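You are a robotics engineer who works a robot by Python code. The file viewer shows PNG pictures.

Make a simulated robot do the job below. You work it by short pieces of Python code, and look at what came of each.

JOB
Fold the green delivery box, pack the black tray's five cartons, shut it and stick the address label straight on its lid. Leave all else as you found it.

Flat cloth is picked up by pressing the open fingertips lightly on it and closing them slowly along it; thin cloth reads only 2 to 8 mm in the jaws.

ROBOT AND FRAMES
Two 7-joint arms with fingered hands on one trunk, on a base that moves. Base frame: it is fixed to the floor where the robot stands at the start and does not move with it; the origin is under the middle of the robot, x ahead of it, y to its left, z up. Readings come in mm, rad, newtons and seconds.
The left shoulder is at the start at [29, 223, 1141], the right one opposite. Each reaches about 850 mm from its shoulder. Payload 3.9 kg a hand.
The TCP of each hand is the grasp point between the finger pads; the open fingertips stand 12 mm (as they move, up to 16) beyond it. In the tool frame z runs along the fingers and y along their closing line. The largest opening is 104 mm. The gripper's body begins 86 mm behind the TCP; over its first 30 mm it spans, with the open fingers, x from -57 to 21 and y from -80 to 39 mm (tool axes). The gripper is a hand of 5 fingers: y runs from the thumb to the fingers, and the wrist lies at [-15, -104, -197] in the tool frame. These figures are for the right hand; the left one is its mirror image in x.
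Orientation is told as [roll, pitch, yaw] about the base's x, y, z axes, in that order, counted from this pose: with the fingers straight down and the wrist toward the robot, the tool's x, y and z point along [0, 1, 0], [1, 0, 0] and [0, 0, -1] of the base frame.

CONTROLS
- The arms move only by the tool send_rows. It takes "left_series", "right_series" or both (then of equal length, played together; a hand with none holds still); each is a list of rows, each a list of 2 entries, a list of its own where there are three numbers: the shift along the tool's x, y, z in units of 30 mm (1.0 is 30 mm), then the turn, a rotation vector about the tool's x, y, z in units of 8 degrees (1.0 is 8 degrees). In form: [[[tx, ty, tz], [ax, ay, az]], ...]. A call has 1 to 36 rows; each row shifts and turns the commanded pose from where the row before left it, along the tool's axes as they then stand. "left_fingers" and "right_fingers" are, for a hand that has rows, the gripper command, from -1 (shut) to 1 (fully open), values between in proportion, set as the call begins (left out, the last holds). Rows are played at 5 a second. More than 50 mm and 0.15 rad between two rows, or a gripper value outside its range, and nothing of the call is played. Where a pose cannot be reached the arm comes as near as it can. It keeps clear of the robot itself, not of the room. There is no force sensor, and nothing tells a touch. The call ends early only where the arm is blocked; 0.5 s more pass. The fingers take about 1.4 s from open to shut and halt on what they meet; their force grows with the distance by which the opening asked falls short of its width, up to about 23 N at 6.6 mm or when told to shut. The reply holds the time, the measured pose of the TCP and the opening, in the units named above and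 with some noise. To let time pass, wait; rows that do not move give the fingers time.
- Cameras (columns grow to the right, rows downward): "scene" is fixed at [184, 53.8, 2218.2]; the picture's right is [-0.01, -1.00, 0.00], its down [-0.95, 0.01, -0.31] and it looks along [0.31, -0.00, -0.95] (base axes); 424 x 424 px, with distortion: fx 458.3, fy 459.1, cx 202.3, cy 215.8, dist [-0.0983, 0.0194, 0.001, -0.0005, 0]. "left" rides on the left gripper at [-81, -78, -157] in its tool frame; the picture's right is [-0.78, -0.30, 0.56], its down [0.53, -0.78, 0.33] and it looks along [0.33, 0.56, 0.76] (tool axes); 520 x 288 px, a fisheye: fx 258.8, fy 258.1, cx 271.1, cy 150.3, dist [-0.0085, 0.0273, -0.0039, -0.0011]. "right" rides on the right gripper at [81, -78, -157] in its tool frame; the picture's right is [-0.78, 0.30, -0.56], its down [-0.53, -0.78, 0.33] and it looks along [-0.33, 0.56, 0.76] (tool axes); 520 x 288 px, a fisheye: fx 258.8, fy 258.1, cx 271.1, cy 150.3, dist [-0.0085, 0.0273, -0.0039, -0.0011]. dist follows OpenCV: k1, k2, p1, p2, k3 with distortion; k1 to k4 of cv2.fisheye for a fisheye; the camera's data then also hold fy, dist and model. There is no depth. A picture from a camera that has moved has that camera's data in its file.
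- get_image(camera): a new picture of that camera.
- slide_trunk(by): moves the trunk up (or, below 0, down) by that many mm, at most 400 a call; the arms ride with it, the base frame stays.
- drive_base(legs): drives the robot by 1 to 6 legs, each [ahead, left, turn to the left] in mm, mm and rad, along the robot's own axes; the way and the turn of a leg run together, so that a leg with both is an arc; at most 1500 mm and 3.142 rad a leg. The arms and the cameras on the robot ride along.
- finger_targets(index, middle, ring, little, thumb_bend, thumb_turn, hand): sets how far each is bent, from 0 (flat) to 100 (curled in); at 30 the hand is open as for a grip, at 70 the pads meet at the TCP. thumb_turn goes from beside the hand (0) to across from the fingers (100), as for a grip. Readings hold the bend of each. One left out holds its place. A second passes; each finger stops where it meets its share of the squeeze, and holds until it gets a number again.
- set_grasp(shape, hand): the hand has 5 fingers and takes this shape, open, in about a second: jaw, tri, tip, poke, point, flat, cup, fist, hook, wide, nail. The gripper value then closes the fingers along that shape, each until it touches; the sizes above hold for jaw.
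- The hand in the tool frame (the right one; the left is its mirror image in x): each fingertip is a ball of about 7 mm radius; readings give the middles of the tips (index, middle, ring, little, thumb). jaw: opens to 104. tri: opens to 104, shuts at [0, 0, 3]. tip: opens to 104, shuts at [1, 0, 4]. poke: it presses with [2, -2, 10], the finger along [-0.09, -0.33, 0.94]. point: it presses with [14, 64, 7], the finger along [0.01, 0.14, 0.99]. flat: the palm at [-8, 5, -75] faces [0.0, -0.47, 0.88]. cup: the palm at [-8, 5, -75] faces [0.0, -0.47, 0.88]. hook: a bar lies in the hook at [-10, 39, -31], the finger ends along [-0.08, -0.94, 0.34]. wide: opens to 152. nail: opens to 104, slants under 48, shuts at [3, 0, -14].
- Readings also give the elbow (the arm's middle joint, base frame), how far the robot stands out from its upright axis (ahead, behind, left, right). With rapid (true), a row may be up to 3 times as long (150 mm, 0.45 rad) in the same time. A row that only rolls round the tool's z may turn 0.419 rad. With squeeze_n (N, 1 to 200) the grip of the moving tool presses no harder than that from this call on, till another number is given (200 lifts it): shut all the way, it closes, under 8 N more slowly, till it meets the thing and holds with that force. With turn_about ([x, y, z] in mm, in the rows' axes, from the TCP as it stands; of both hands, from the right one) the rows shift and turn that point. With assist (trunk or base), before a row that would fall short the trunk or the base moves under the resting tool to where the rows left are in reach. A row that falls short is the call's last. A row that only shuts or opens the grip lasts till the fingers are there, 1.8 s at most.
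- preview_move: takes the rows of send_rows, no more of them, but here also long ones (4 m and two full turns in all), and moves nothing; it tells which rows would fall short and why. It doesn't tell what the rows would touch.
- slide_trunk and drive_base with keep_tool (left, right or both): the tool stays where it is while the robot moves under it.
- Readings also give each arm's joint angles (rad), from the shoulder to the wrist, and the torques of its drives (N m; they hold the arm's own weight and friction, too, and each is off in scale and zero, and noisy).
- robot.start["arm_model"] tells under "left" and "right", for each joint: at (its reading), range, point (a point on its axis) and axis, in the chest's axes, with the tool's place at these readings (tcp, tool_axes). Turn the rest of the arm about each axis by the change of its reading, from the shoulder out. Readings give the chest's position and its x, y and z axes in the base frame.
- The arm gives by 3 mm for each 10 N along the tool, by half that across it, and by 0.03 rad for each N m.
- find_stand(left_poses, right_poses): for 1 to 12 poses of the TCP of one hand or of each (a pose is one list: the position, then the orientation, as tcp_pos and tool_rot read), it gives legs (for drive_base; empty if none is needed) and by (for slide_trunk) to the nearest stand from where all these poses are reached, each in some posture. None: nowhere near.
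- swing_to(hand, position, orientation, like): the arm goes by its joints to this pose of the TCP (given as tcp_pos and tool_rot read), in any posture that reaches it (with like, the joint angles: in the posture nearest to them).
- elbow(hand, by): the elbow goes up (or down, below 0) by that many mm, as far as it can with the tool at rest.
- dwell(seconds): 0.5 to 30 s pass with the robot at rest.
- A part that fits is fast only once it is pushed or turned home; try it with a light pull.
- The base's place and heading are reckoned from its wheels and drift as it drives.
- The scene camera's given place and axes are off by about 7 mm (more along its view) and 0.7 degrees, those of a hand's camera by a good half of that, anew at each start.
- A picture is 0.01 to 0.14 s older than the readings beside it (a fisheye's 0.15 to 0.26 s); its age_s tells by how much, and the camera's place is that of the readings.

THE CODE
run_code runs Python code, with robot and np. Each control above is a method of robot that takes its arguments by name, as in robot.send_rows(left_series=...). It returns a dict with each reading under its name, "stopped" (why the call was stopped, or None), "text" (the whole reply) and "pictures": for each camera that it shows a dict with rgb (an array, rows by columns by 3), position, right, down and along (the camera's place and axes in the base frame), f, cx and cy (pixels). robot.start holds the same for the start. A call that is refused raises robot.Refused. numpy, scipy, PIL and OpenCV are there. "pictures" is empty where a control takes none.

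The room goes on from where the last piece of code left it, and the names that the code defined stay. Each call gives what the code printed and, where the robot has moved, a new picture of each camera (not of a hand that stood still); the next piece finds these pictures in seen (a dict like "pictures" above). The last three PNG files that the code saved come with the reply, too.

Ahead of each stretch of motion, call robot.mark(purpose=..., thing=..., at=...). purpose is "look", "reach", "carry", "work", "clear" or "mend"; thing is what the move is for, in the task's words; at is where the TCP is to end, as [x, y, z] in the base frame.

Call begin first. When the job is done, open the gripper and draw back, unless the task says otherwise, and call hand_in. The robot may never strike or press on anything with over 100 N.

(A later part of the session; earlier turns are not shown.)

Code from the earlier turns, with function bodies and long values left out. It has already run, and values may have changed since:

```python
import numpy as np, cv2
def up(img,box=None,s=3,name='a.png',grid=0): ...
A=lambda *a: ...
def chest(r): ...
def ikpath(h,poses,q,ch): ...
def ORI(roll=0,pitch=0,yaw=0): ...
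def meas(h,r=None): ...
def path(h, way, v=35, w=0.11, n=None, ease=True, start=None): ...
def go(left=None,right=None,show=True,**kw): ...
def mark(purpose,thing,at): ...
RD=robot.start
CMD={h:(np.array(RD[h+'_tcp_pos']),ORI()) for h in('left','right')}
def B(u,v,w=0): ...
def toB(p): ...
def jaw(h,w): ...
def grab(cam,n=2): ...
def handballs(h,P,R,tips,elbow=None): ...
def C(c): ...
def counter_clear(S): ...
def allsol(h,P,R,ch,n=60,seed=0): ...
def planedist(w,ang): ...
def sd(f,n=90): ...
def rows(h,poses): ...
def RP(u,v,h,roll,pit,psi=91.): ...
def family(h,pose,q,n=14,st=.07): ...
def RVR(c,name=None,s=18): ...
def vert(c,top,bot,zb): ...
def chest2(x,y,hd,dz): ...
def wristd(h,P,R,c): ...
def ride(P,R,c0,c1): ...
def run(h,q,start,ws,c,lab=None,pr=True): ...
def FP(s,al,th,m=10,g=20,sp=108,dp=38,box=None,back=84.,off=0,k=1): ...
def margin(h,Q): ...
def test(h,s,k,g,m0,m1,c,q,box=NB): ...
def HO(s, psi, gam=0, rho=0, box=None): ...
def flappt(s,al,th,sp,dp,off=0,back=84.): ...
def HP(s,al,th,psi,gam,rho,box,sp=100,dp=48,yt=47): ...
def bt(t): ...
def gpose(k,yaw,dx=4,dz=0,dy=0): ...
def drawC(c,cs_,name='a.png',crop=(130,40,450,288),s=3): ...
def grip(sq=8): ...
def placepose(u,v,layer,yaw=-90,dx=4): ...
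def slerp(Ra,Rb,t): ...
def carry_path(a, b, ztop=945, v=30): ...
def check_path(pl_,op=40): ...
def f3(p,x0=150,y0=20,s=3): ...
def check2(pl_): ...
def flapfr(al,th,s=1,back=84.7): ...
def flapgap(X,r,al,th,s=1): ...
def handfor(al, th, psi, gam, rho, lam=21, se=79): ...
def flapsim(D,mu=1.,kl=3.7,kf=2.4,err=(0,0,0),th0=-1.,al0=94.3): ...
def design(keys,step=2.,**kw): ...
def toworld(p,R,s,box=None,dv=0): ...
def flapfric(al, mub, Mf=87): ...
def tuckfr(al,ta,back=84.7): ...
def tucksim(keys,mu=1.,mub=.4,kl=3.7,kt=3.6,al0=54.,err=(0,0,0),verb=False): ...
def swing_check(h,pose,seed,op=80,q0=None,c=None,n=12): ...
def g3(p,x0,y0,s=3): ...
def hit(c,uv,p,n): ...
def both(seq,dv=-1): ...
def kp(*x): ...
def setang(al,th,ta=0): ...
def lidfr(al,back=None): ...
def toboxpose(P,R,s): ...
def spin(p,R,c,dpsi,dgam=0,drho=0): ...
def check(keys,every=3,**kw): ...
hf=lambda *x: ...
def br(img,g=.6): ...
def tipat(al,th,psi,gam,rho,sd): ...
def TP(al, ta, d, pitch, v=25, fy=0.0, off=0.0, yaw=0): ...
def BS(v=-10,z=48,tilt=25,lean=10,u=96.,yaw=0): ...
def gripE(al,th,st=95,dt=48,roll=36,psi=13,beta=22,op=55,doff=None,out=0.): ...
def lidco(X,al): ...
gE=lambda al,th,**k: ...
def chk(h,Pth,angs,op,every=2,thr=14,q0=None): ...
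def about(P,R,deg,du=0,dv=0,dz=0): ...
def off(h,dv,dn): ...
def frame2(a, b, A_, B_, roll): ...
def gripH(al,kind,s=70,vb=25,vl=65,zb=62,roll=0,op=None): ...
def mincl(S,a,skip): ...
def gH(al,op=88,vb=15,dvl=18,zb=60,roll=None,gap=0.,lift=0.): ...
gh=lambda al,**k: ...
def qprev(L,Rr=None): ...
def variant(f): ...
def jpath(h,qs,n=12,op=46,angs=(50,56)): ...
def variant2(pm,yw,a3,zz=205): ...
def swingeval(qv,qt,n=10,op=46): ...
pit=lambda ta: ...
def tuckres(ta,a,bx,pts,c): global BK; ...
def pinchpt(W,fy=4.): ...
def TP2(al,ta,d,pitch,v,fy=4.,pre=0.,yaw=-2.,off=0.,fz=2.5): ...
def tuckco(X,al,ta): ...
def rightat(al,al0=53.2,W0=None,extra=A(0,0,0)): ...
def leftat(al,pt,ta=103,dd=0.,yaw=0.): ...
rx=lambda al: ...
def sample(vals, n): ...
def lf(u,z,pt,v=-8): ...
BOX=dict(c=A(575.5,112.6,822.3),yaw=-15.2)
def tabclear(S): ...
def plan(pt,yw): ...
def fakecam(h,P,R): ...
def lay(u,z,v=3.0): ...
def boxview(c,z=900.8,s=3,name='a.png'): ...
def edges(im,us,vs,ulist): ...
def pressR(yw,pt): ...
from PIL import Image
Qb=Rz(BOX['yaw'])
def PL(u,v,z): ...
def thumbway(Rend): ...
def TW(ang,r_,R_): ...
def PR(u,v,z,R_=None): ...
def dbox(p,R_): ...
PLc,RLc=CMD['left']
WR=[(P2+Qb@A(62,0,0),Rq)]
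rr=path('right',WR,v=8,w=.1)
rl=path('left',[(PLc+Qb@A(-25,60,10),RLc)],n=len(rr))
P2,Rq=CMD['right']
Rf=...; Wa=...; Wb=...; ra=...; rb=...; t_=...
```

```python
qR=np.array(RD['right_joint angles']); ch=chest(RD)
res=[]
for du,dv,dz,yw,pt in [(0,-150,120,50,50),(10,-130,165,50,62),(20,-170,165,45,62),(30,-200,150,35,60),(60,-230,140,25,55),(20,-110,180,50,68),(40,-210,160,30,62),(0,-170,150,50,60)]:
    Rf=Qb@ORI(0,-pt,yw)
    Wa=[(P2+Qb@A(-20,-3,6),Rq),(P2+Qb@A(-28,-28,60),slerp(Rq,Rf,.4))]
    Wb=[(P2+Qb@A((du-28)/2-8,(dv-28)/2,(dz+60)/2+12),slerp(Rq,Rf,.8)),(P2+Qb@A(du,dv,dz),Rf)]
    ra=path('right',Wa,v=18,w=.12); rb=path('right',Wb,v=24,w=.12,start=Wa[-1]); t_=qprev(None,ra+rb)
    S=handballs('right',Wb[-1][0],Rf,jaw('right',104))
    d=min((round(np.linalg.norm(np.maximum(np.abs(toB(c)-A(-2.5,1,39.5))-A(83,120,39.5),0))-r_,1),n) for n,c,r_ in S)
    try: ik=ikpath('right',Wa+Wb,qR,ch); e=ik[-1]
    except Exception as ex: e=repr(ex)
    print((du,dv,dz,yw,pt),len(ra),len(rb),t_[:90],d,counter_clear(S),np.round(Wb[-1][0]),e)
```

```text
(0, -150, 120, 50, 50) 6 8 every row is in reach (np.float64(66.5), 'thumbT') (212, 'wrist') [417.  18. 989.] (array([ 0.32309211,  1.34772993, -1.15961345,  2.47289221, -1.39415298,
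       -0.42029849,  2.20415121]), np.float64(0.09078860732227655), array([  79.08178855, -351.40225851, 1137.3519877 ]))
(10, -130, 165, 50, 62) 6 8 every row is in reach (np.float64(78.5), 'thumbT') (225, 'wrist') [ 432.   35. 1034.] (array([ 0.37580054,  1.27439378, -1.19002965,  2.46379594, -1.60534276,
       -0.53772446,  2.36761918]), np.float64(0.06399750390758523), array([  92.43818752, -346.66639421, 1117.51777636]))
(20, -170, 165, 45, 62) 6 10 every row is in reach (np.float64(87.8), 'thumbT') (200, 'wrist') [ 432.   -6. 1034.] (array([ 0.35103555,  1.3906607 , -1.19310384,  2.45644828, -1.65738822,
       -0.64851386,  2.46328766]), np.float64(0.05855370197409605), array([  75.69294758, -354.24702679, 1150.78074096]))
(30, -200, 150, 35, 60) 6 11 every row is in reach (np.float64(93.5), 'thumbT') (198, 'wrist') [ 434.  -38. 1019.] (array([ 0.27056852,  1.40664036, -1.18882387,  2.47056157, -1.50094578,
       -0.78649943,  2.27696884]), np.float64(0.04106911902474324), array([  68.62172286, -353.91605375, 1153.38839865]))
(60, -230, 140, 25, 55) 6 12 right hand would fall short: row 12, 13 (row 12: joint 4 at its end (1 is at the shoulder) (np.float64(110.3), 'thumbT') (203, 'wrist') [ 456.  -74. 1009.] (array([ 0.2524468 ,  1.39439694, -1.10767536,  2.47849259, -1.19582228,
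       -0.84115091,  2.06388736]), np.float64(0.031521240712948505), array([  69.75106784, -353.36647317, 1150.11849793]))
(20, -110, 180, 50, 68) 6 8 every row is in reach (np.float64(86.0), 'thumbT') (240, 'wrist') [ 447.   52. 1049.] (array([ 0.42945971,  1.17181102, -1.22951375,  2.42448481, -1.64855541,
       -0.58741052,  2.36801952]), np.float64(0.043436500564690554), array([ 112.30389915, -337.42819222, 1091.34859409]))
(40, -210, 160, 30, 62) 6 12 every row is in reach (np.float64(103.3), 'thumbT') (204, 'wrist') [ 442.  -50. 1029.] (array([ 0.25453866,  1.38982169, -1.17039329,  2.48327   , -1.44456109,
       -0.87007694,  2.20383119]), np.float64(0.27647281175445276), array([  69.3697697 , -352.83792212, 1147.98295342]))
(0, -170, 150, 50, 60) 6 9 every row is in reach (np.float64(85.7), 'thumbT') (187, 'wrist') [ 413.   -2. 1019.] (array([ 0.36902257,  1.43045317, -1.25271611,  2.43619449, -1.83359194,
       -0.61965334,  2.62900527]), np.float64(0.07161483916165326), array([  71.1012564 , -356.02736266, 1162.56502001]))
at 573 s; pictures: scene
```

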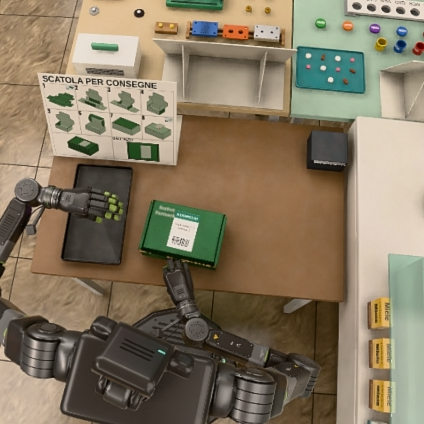

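```python
opts=[]
for du in (0,25,50):
  for dv in (-30,-80,-130):
    for dz in (180,215):
      for yw in (15,30,45):
        for pt in (65,78):
            Rf=Qb@ORI(0,-pt,yw)
            Wa=[(P2+Qb@A(-20,-3,6),Rq),(P2+Qb@A(-26,-14,62),slerp(Rq,Rf,.35))]
            Wb=[(P2+Qb@A((du-26)/2-8,(dv-14)/2,(dz+62)/2+12),slerp(Rq,Rf,.75)),(P2+Qb@A(du,dv,dz),Rf)]
            ik=ikpath('right',Wa+Wb,qR,ch)
            if max(k[1] for k in ik)>1: continue
            S=handballs('right',Wb[-1][0],Rf,jaw('right',104))
            d=min(np.linalg.norm(np.maximum(np.abs(toB(c)-A(-2.5,1,39.5))-A(83,120,39.5),0))-r_ for n,c,r_ in S)
            ey=min(k[2][1] for k in ik); q4=max(k[0][3] for k in ik)
            if ey>-300 and d>95 and q4<2.45: opts.append((round(ey),round(d),round(q4,2),(du,dv,dz,yw,pt),Wa,Wb))
opts.sort(key=lambda o:-(o[0]*.3+o[1]-o[3][0]*.5))
for o in opts[:8]:
    ra=path('right',o[4],v=18,w=.12); rb=path('right',o[5],v=24,w=.12,start=o[4][-1])
    print(o[:4],len(ra),len(rb),qprev(None,ra+rb)[:90])
```

```text
(-200, 121, np.float64(2.37), (0, -30, 215, 15, 78)) 6 8 every row is in reach
(-218, 121, np.float64(2.44), (0, -30, 215, 30, 78)) 6 8 every row is in reach
(-200, 117, np.float64(2.34), (25, -30, 215, 15, 78)) 6 9 every row is in reach
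(-212, 117, np.float64(2.44), (25, -80, 215, 15, 78)) 6 9 every row is in reach
(-269, 121, np.float64(2.43), (0, -30, 215, 45, 78)) 6 8 every row is in reach
(-221, 117, np.float64(2.4), (25, -30, 215, 30, 78)) 6 9 every row is in reach
(-200, 97, np.float64(2.42), (0, -30, 180, 15, 65)) 6 7 right hand would fall short: row 11, 12, 13 (row 11: the arm would meet the robot's body; 
(-200, 120, np.float64(2.43), (50, -30, 215, 15, 65)) 6 9 right hand would fall short: row 11, 12, 13 (row 11: the arm would meet the robot's body;
at 575 s; pictures: scene
```

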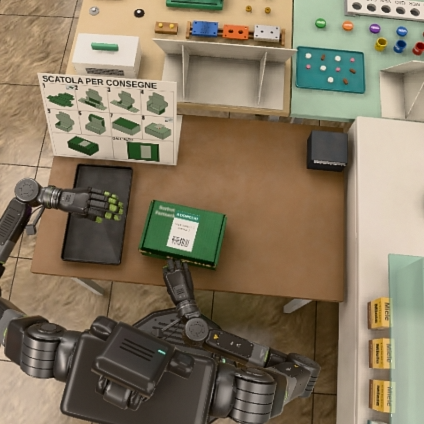

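```python
o=opts[1]; Wa,Wb=o[4],o[5]
ra=path('right',Wa,v=18,w=.12); rb=path('right',Wb,v=24,w=.12,start=Wa[-1]); t_=qprev(None,ra+rb); print(t_)
if 'every row' in t_:
    mark('clear','green delivery box',Wb[-1][0])
    go(right=ra,show=False)
    go(right=rb,right_fingers=2*104/152-1)
    cs=grab('scene',8); up(cs['rgb'],s=2.5,name='c.png')
    cl=grab('left',8); up(br(cl['rgb'],.8),box=(250,130,450,288),s=6,name='a.png')
    cr=grab('right',6); up(br(cr['rgb'],.8),s=2.5,name='b.png')
```

```text
every row is in reach
t 580.9 stopped None
right tcp [ 445.6  135.1 1083.2] rpy [ -1.2 -78.3  17.2] err [-0.9  0.8 -0.9] [-0.1 -0.4  0.1] w 102.5 elbow [147.0, -216.9, 945.3]
   q [0.255, 0.597, -1.319, 2.429, -1.504, -0.913, 1.51] tau [5.78, 1.97, 3.36, 5.49, -0.71, 0.11, 0.15] bend [32.0, 30.0, 30.0, 31.0, 29.0, 97.0]
   tips [[6.9, 56.1, 4.5], [-11.1, 58.9, 4.1], [-28.1, 58.6, 0.2], [-43.4, 56.8, -19.3], [0.1, -59.7, 2.9]]
at 584 s; pictures: scene, right, c.png, a.png, b.png
```

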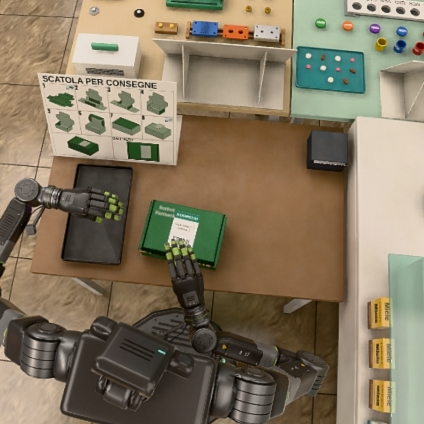

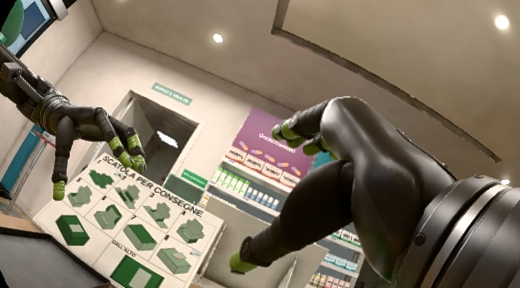

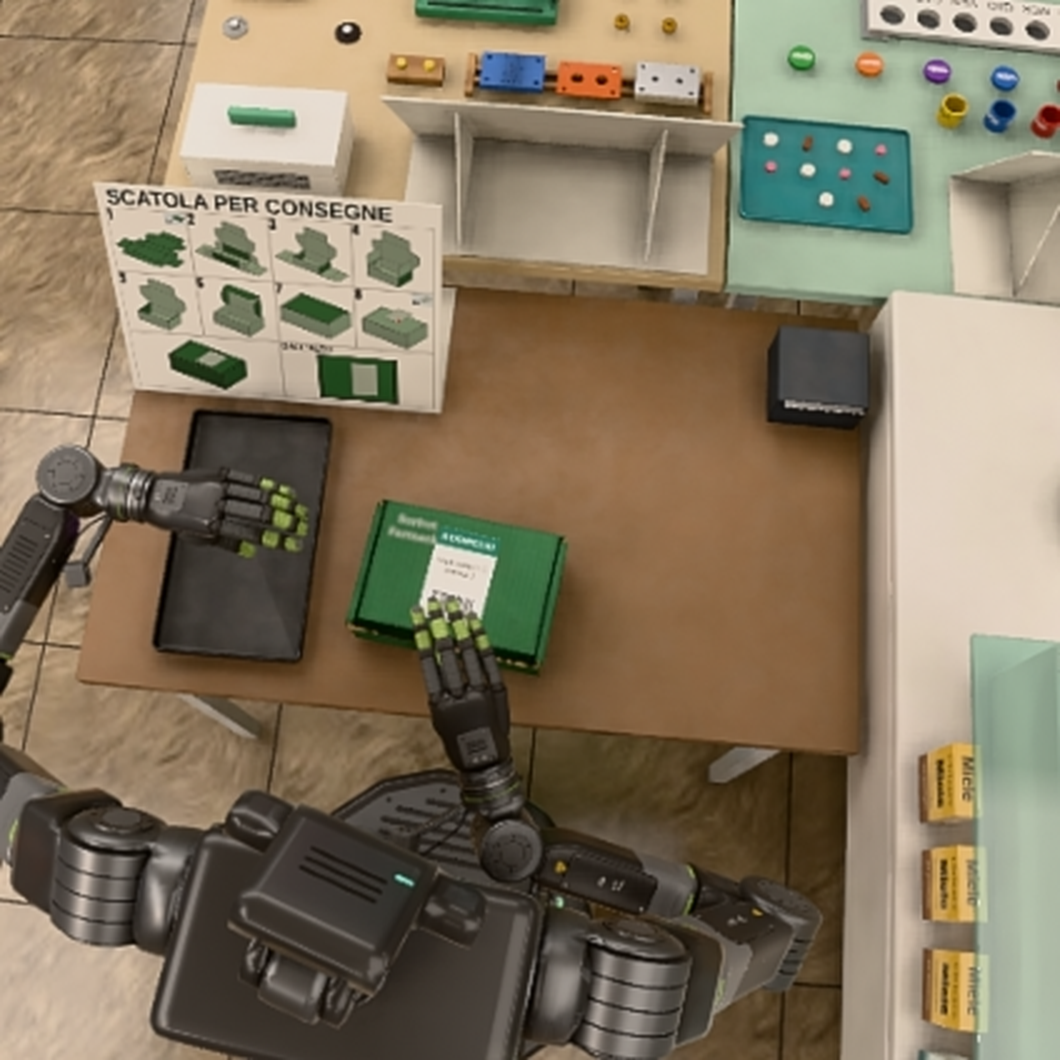

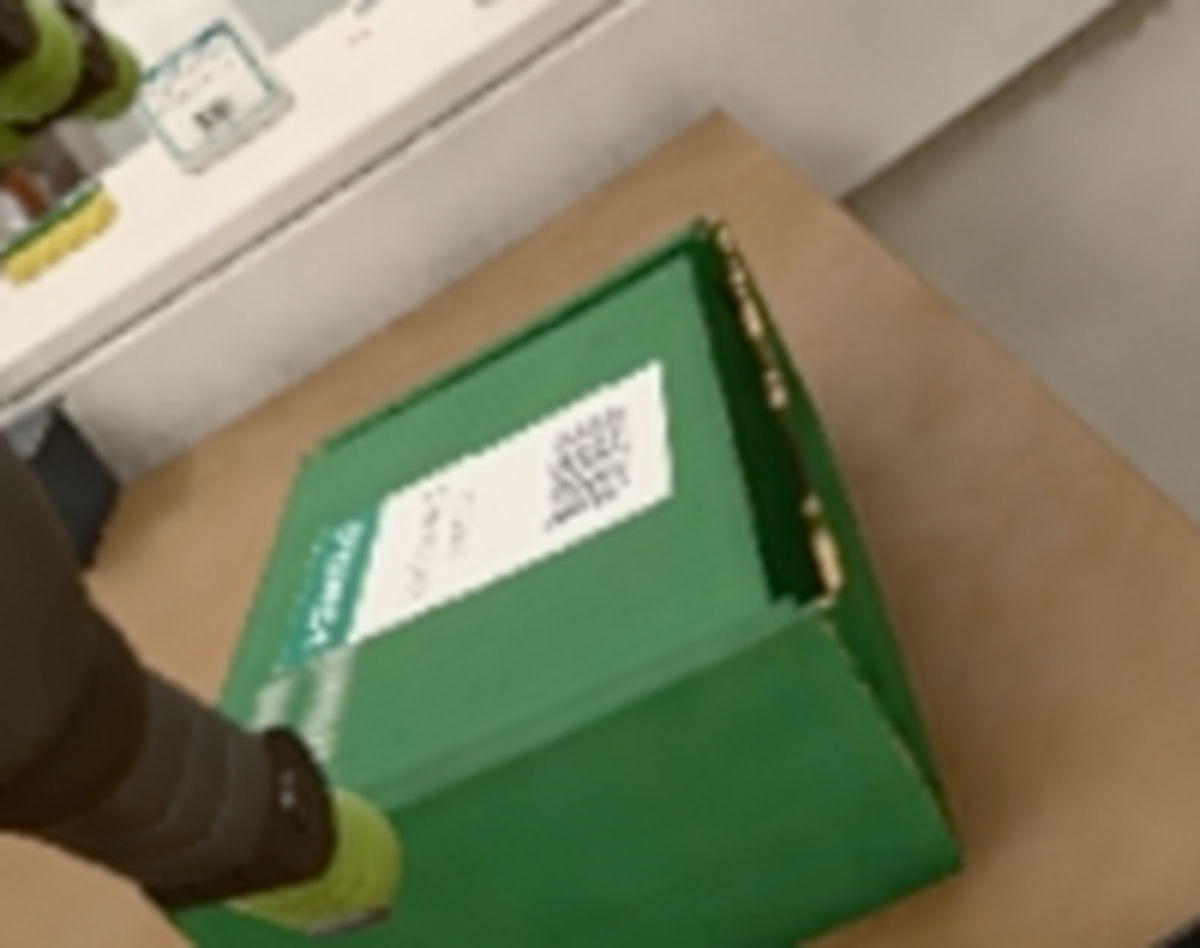

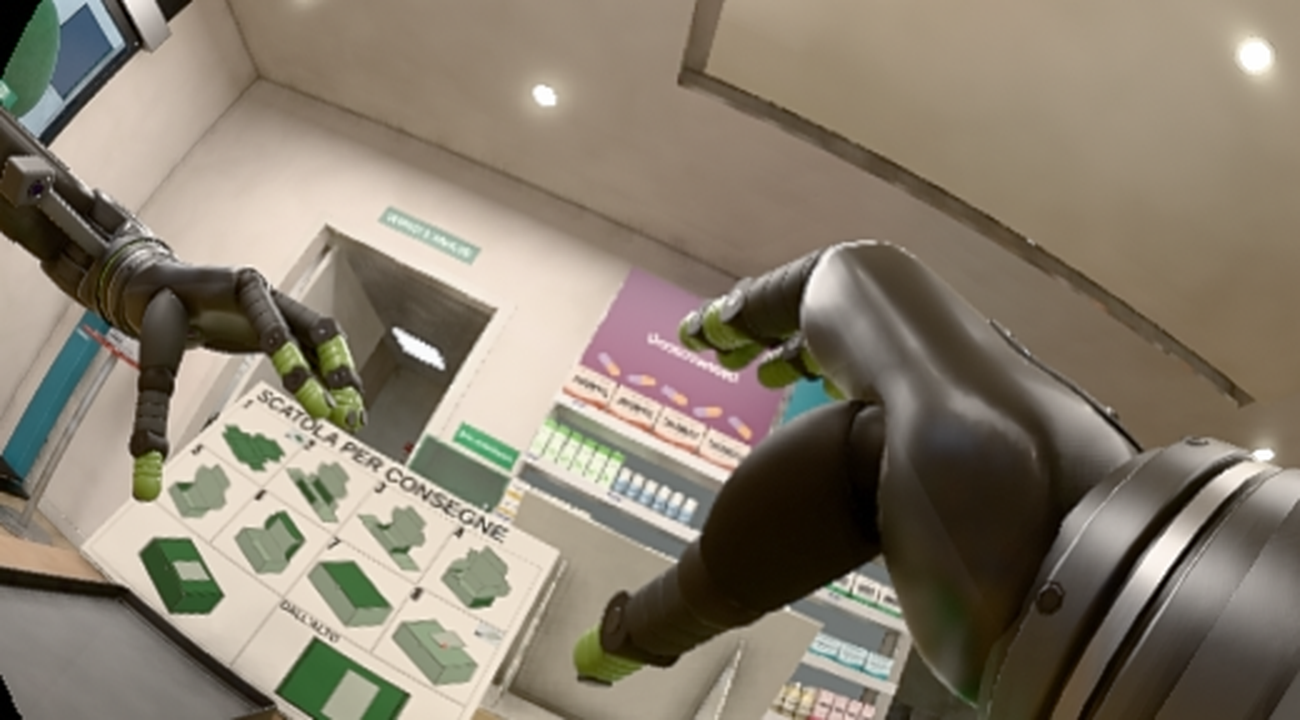

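```python
s0=robot.start['pictures']['scene']['rgb']; s1=cs['rgb']
g0=s0.astype(float); g1=s1.astype(float)*g0[:60].mean()/s1[:60].mean()
d=np.clip(np.abs(g0-g1)*3,0,255).astype(np.uint8)
Image.fromarray(np.hstack([s0,s1.astype(np.uint8),d])).resize((int(424*3*1.4),int(424*1.4)),Image.BICUBIC).save('a.png')
```

```text
at 584 s; pictures: a.png
```

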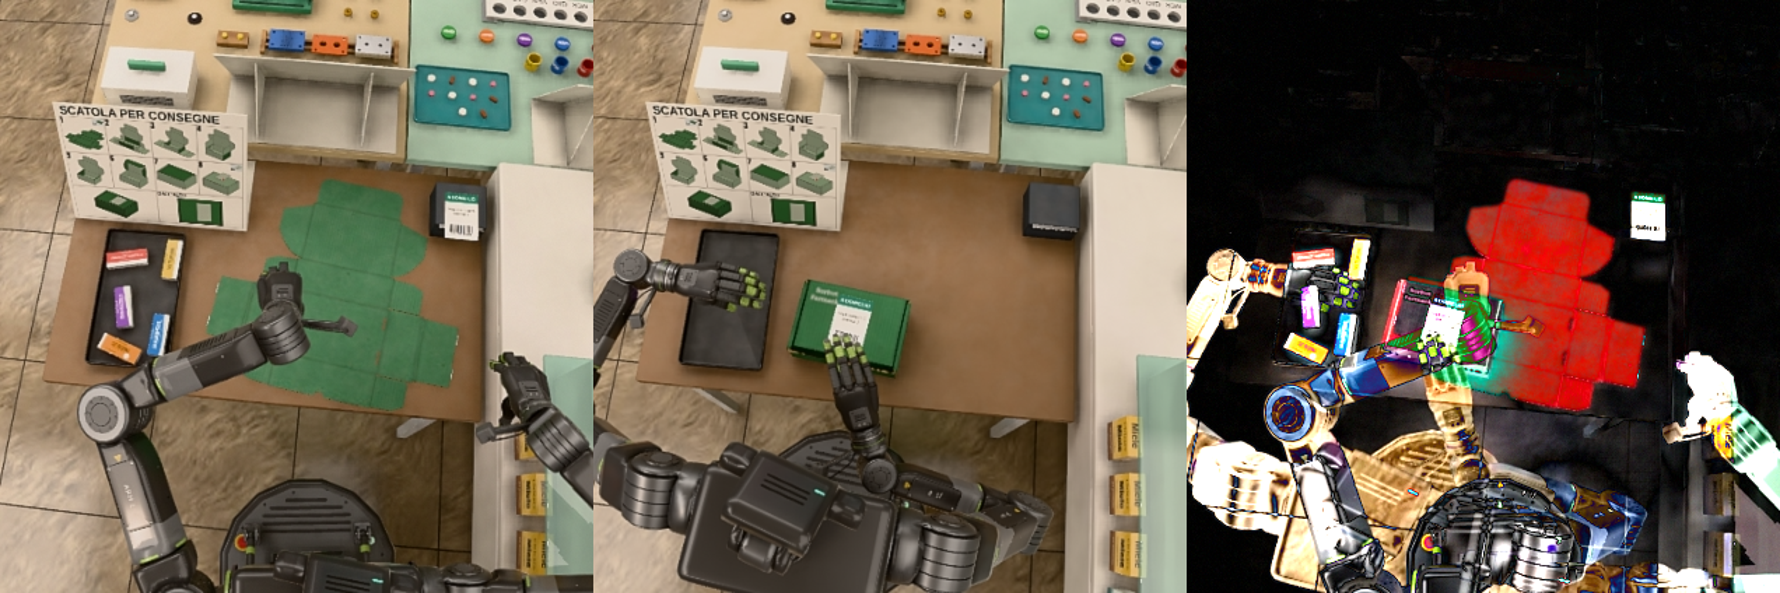

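Request:
hand_in()

```text
Handed in.
```

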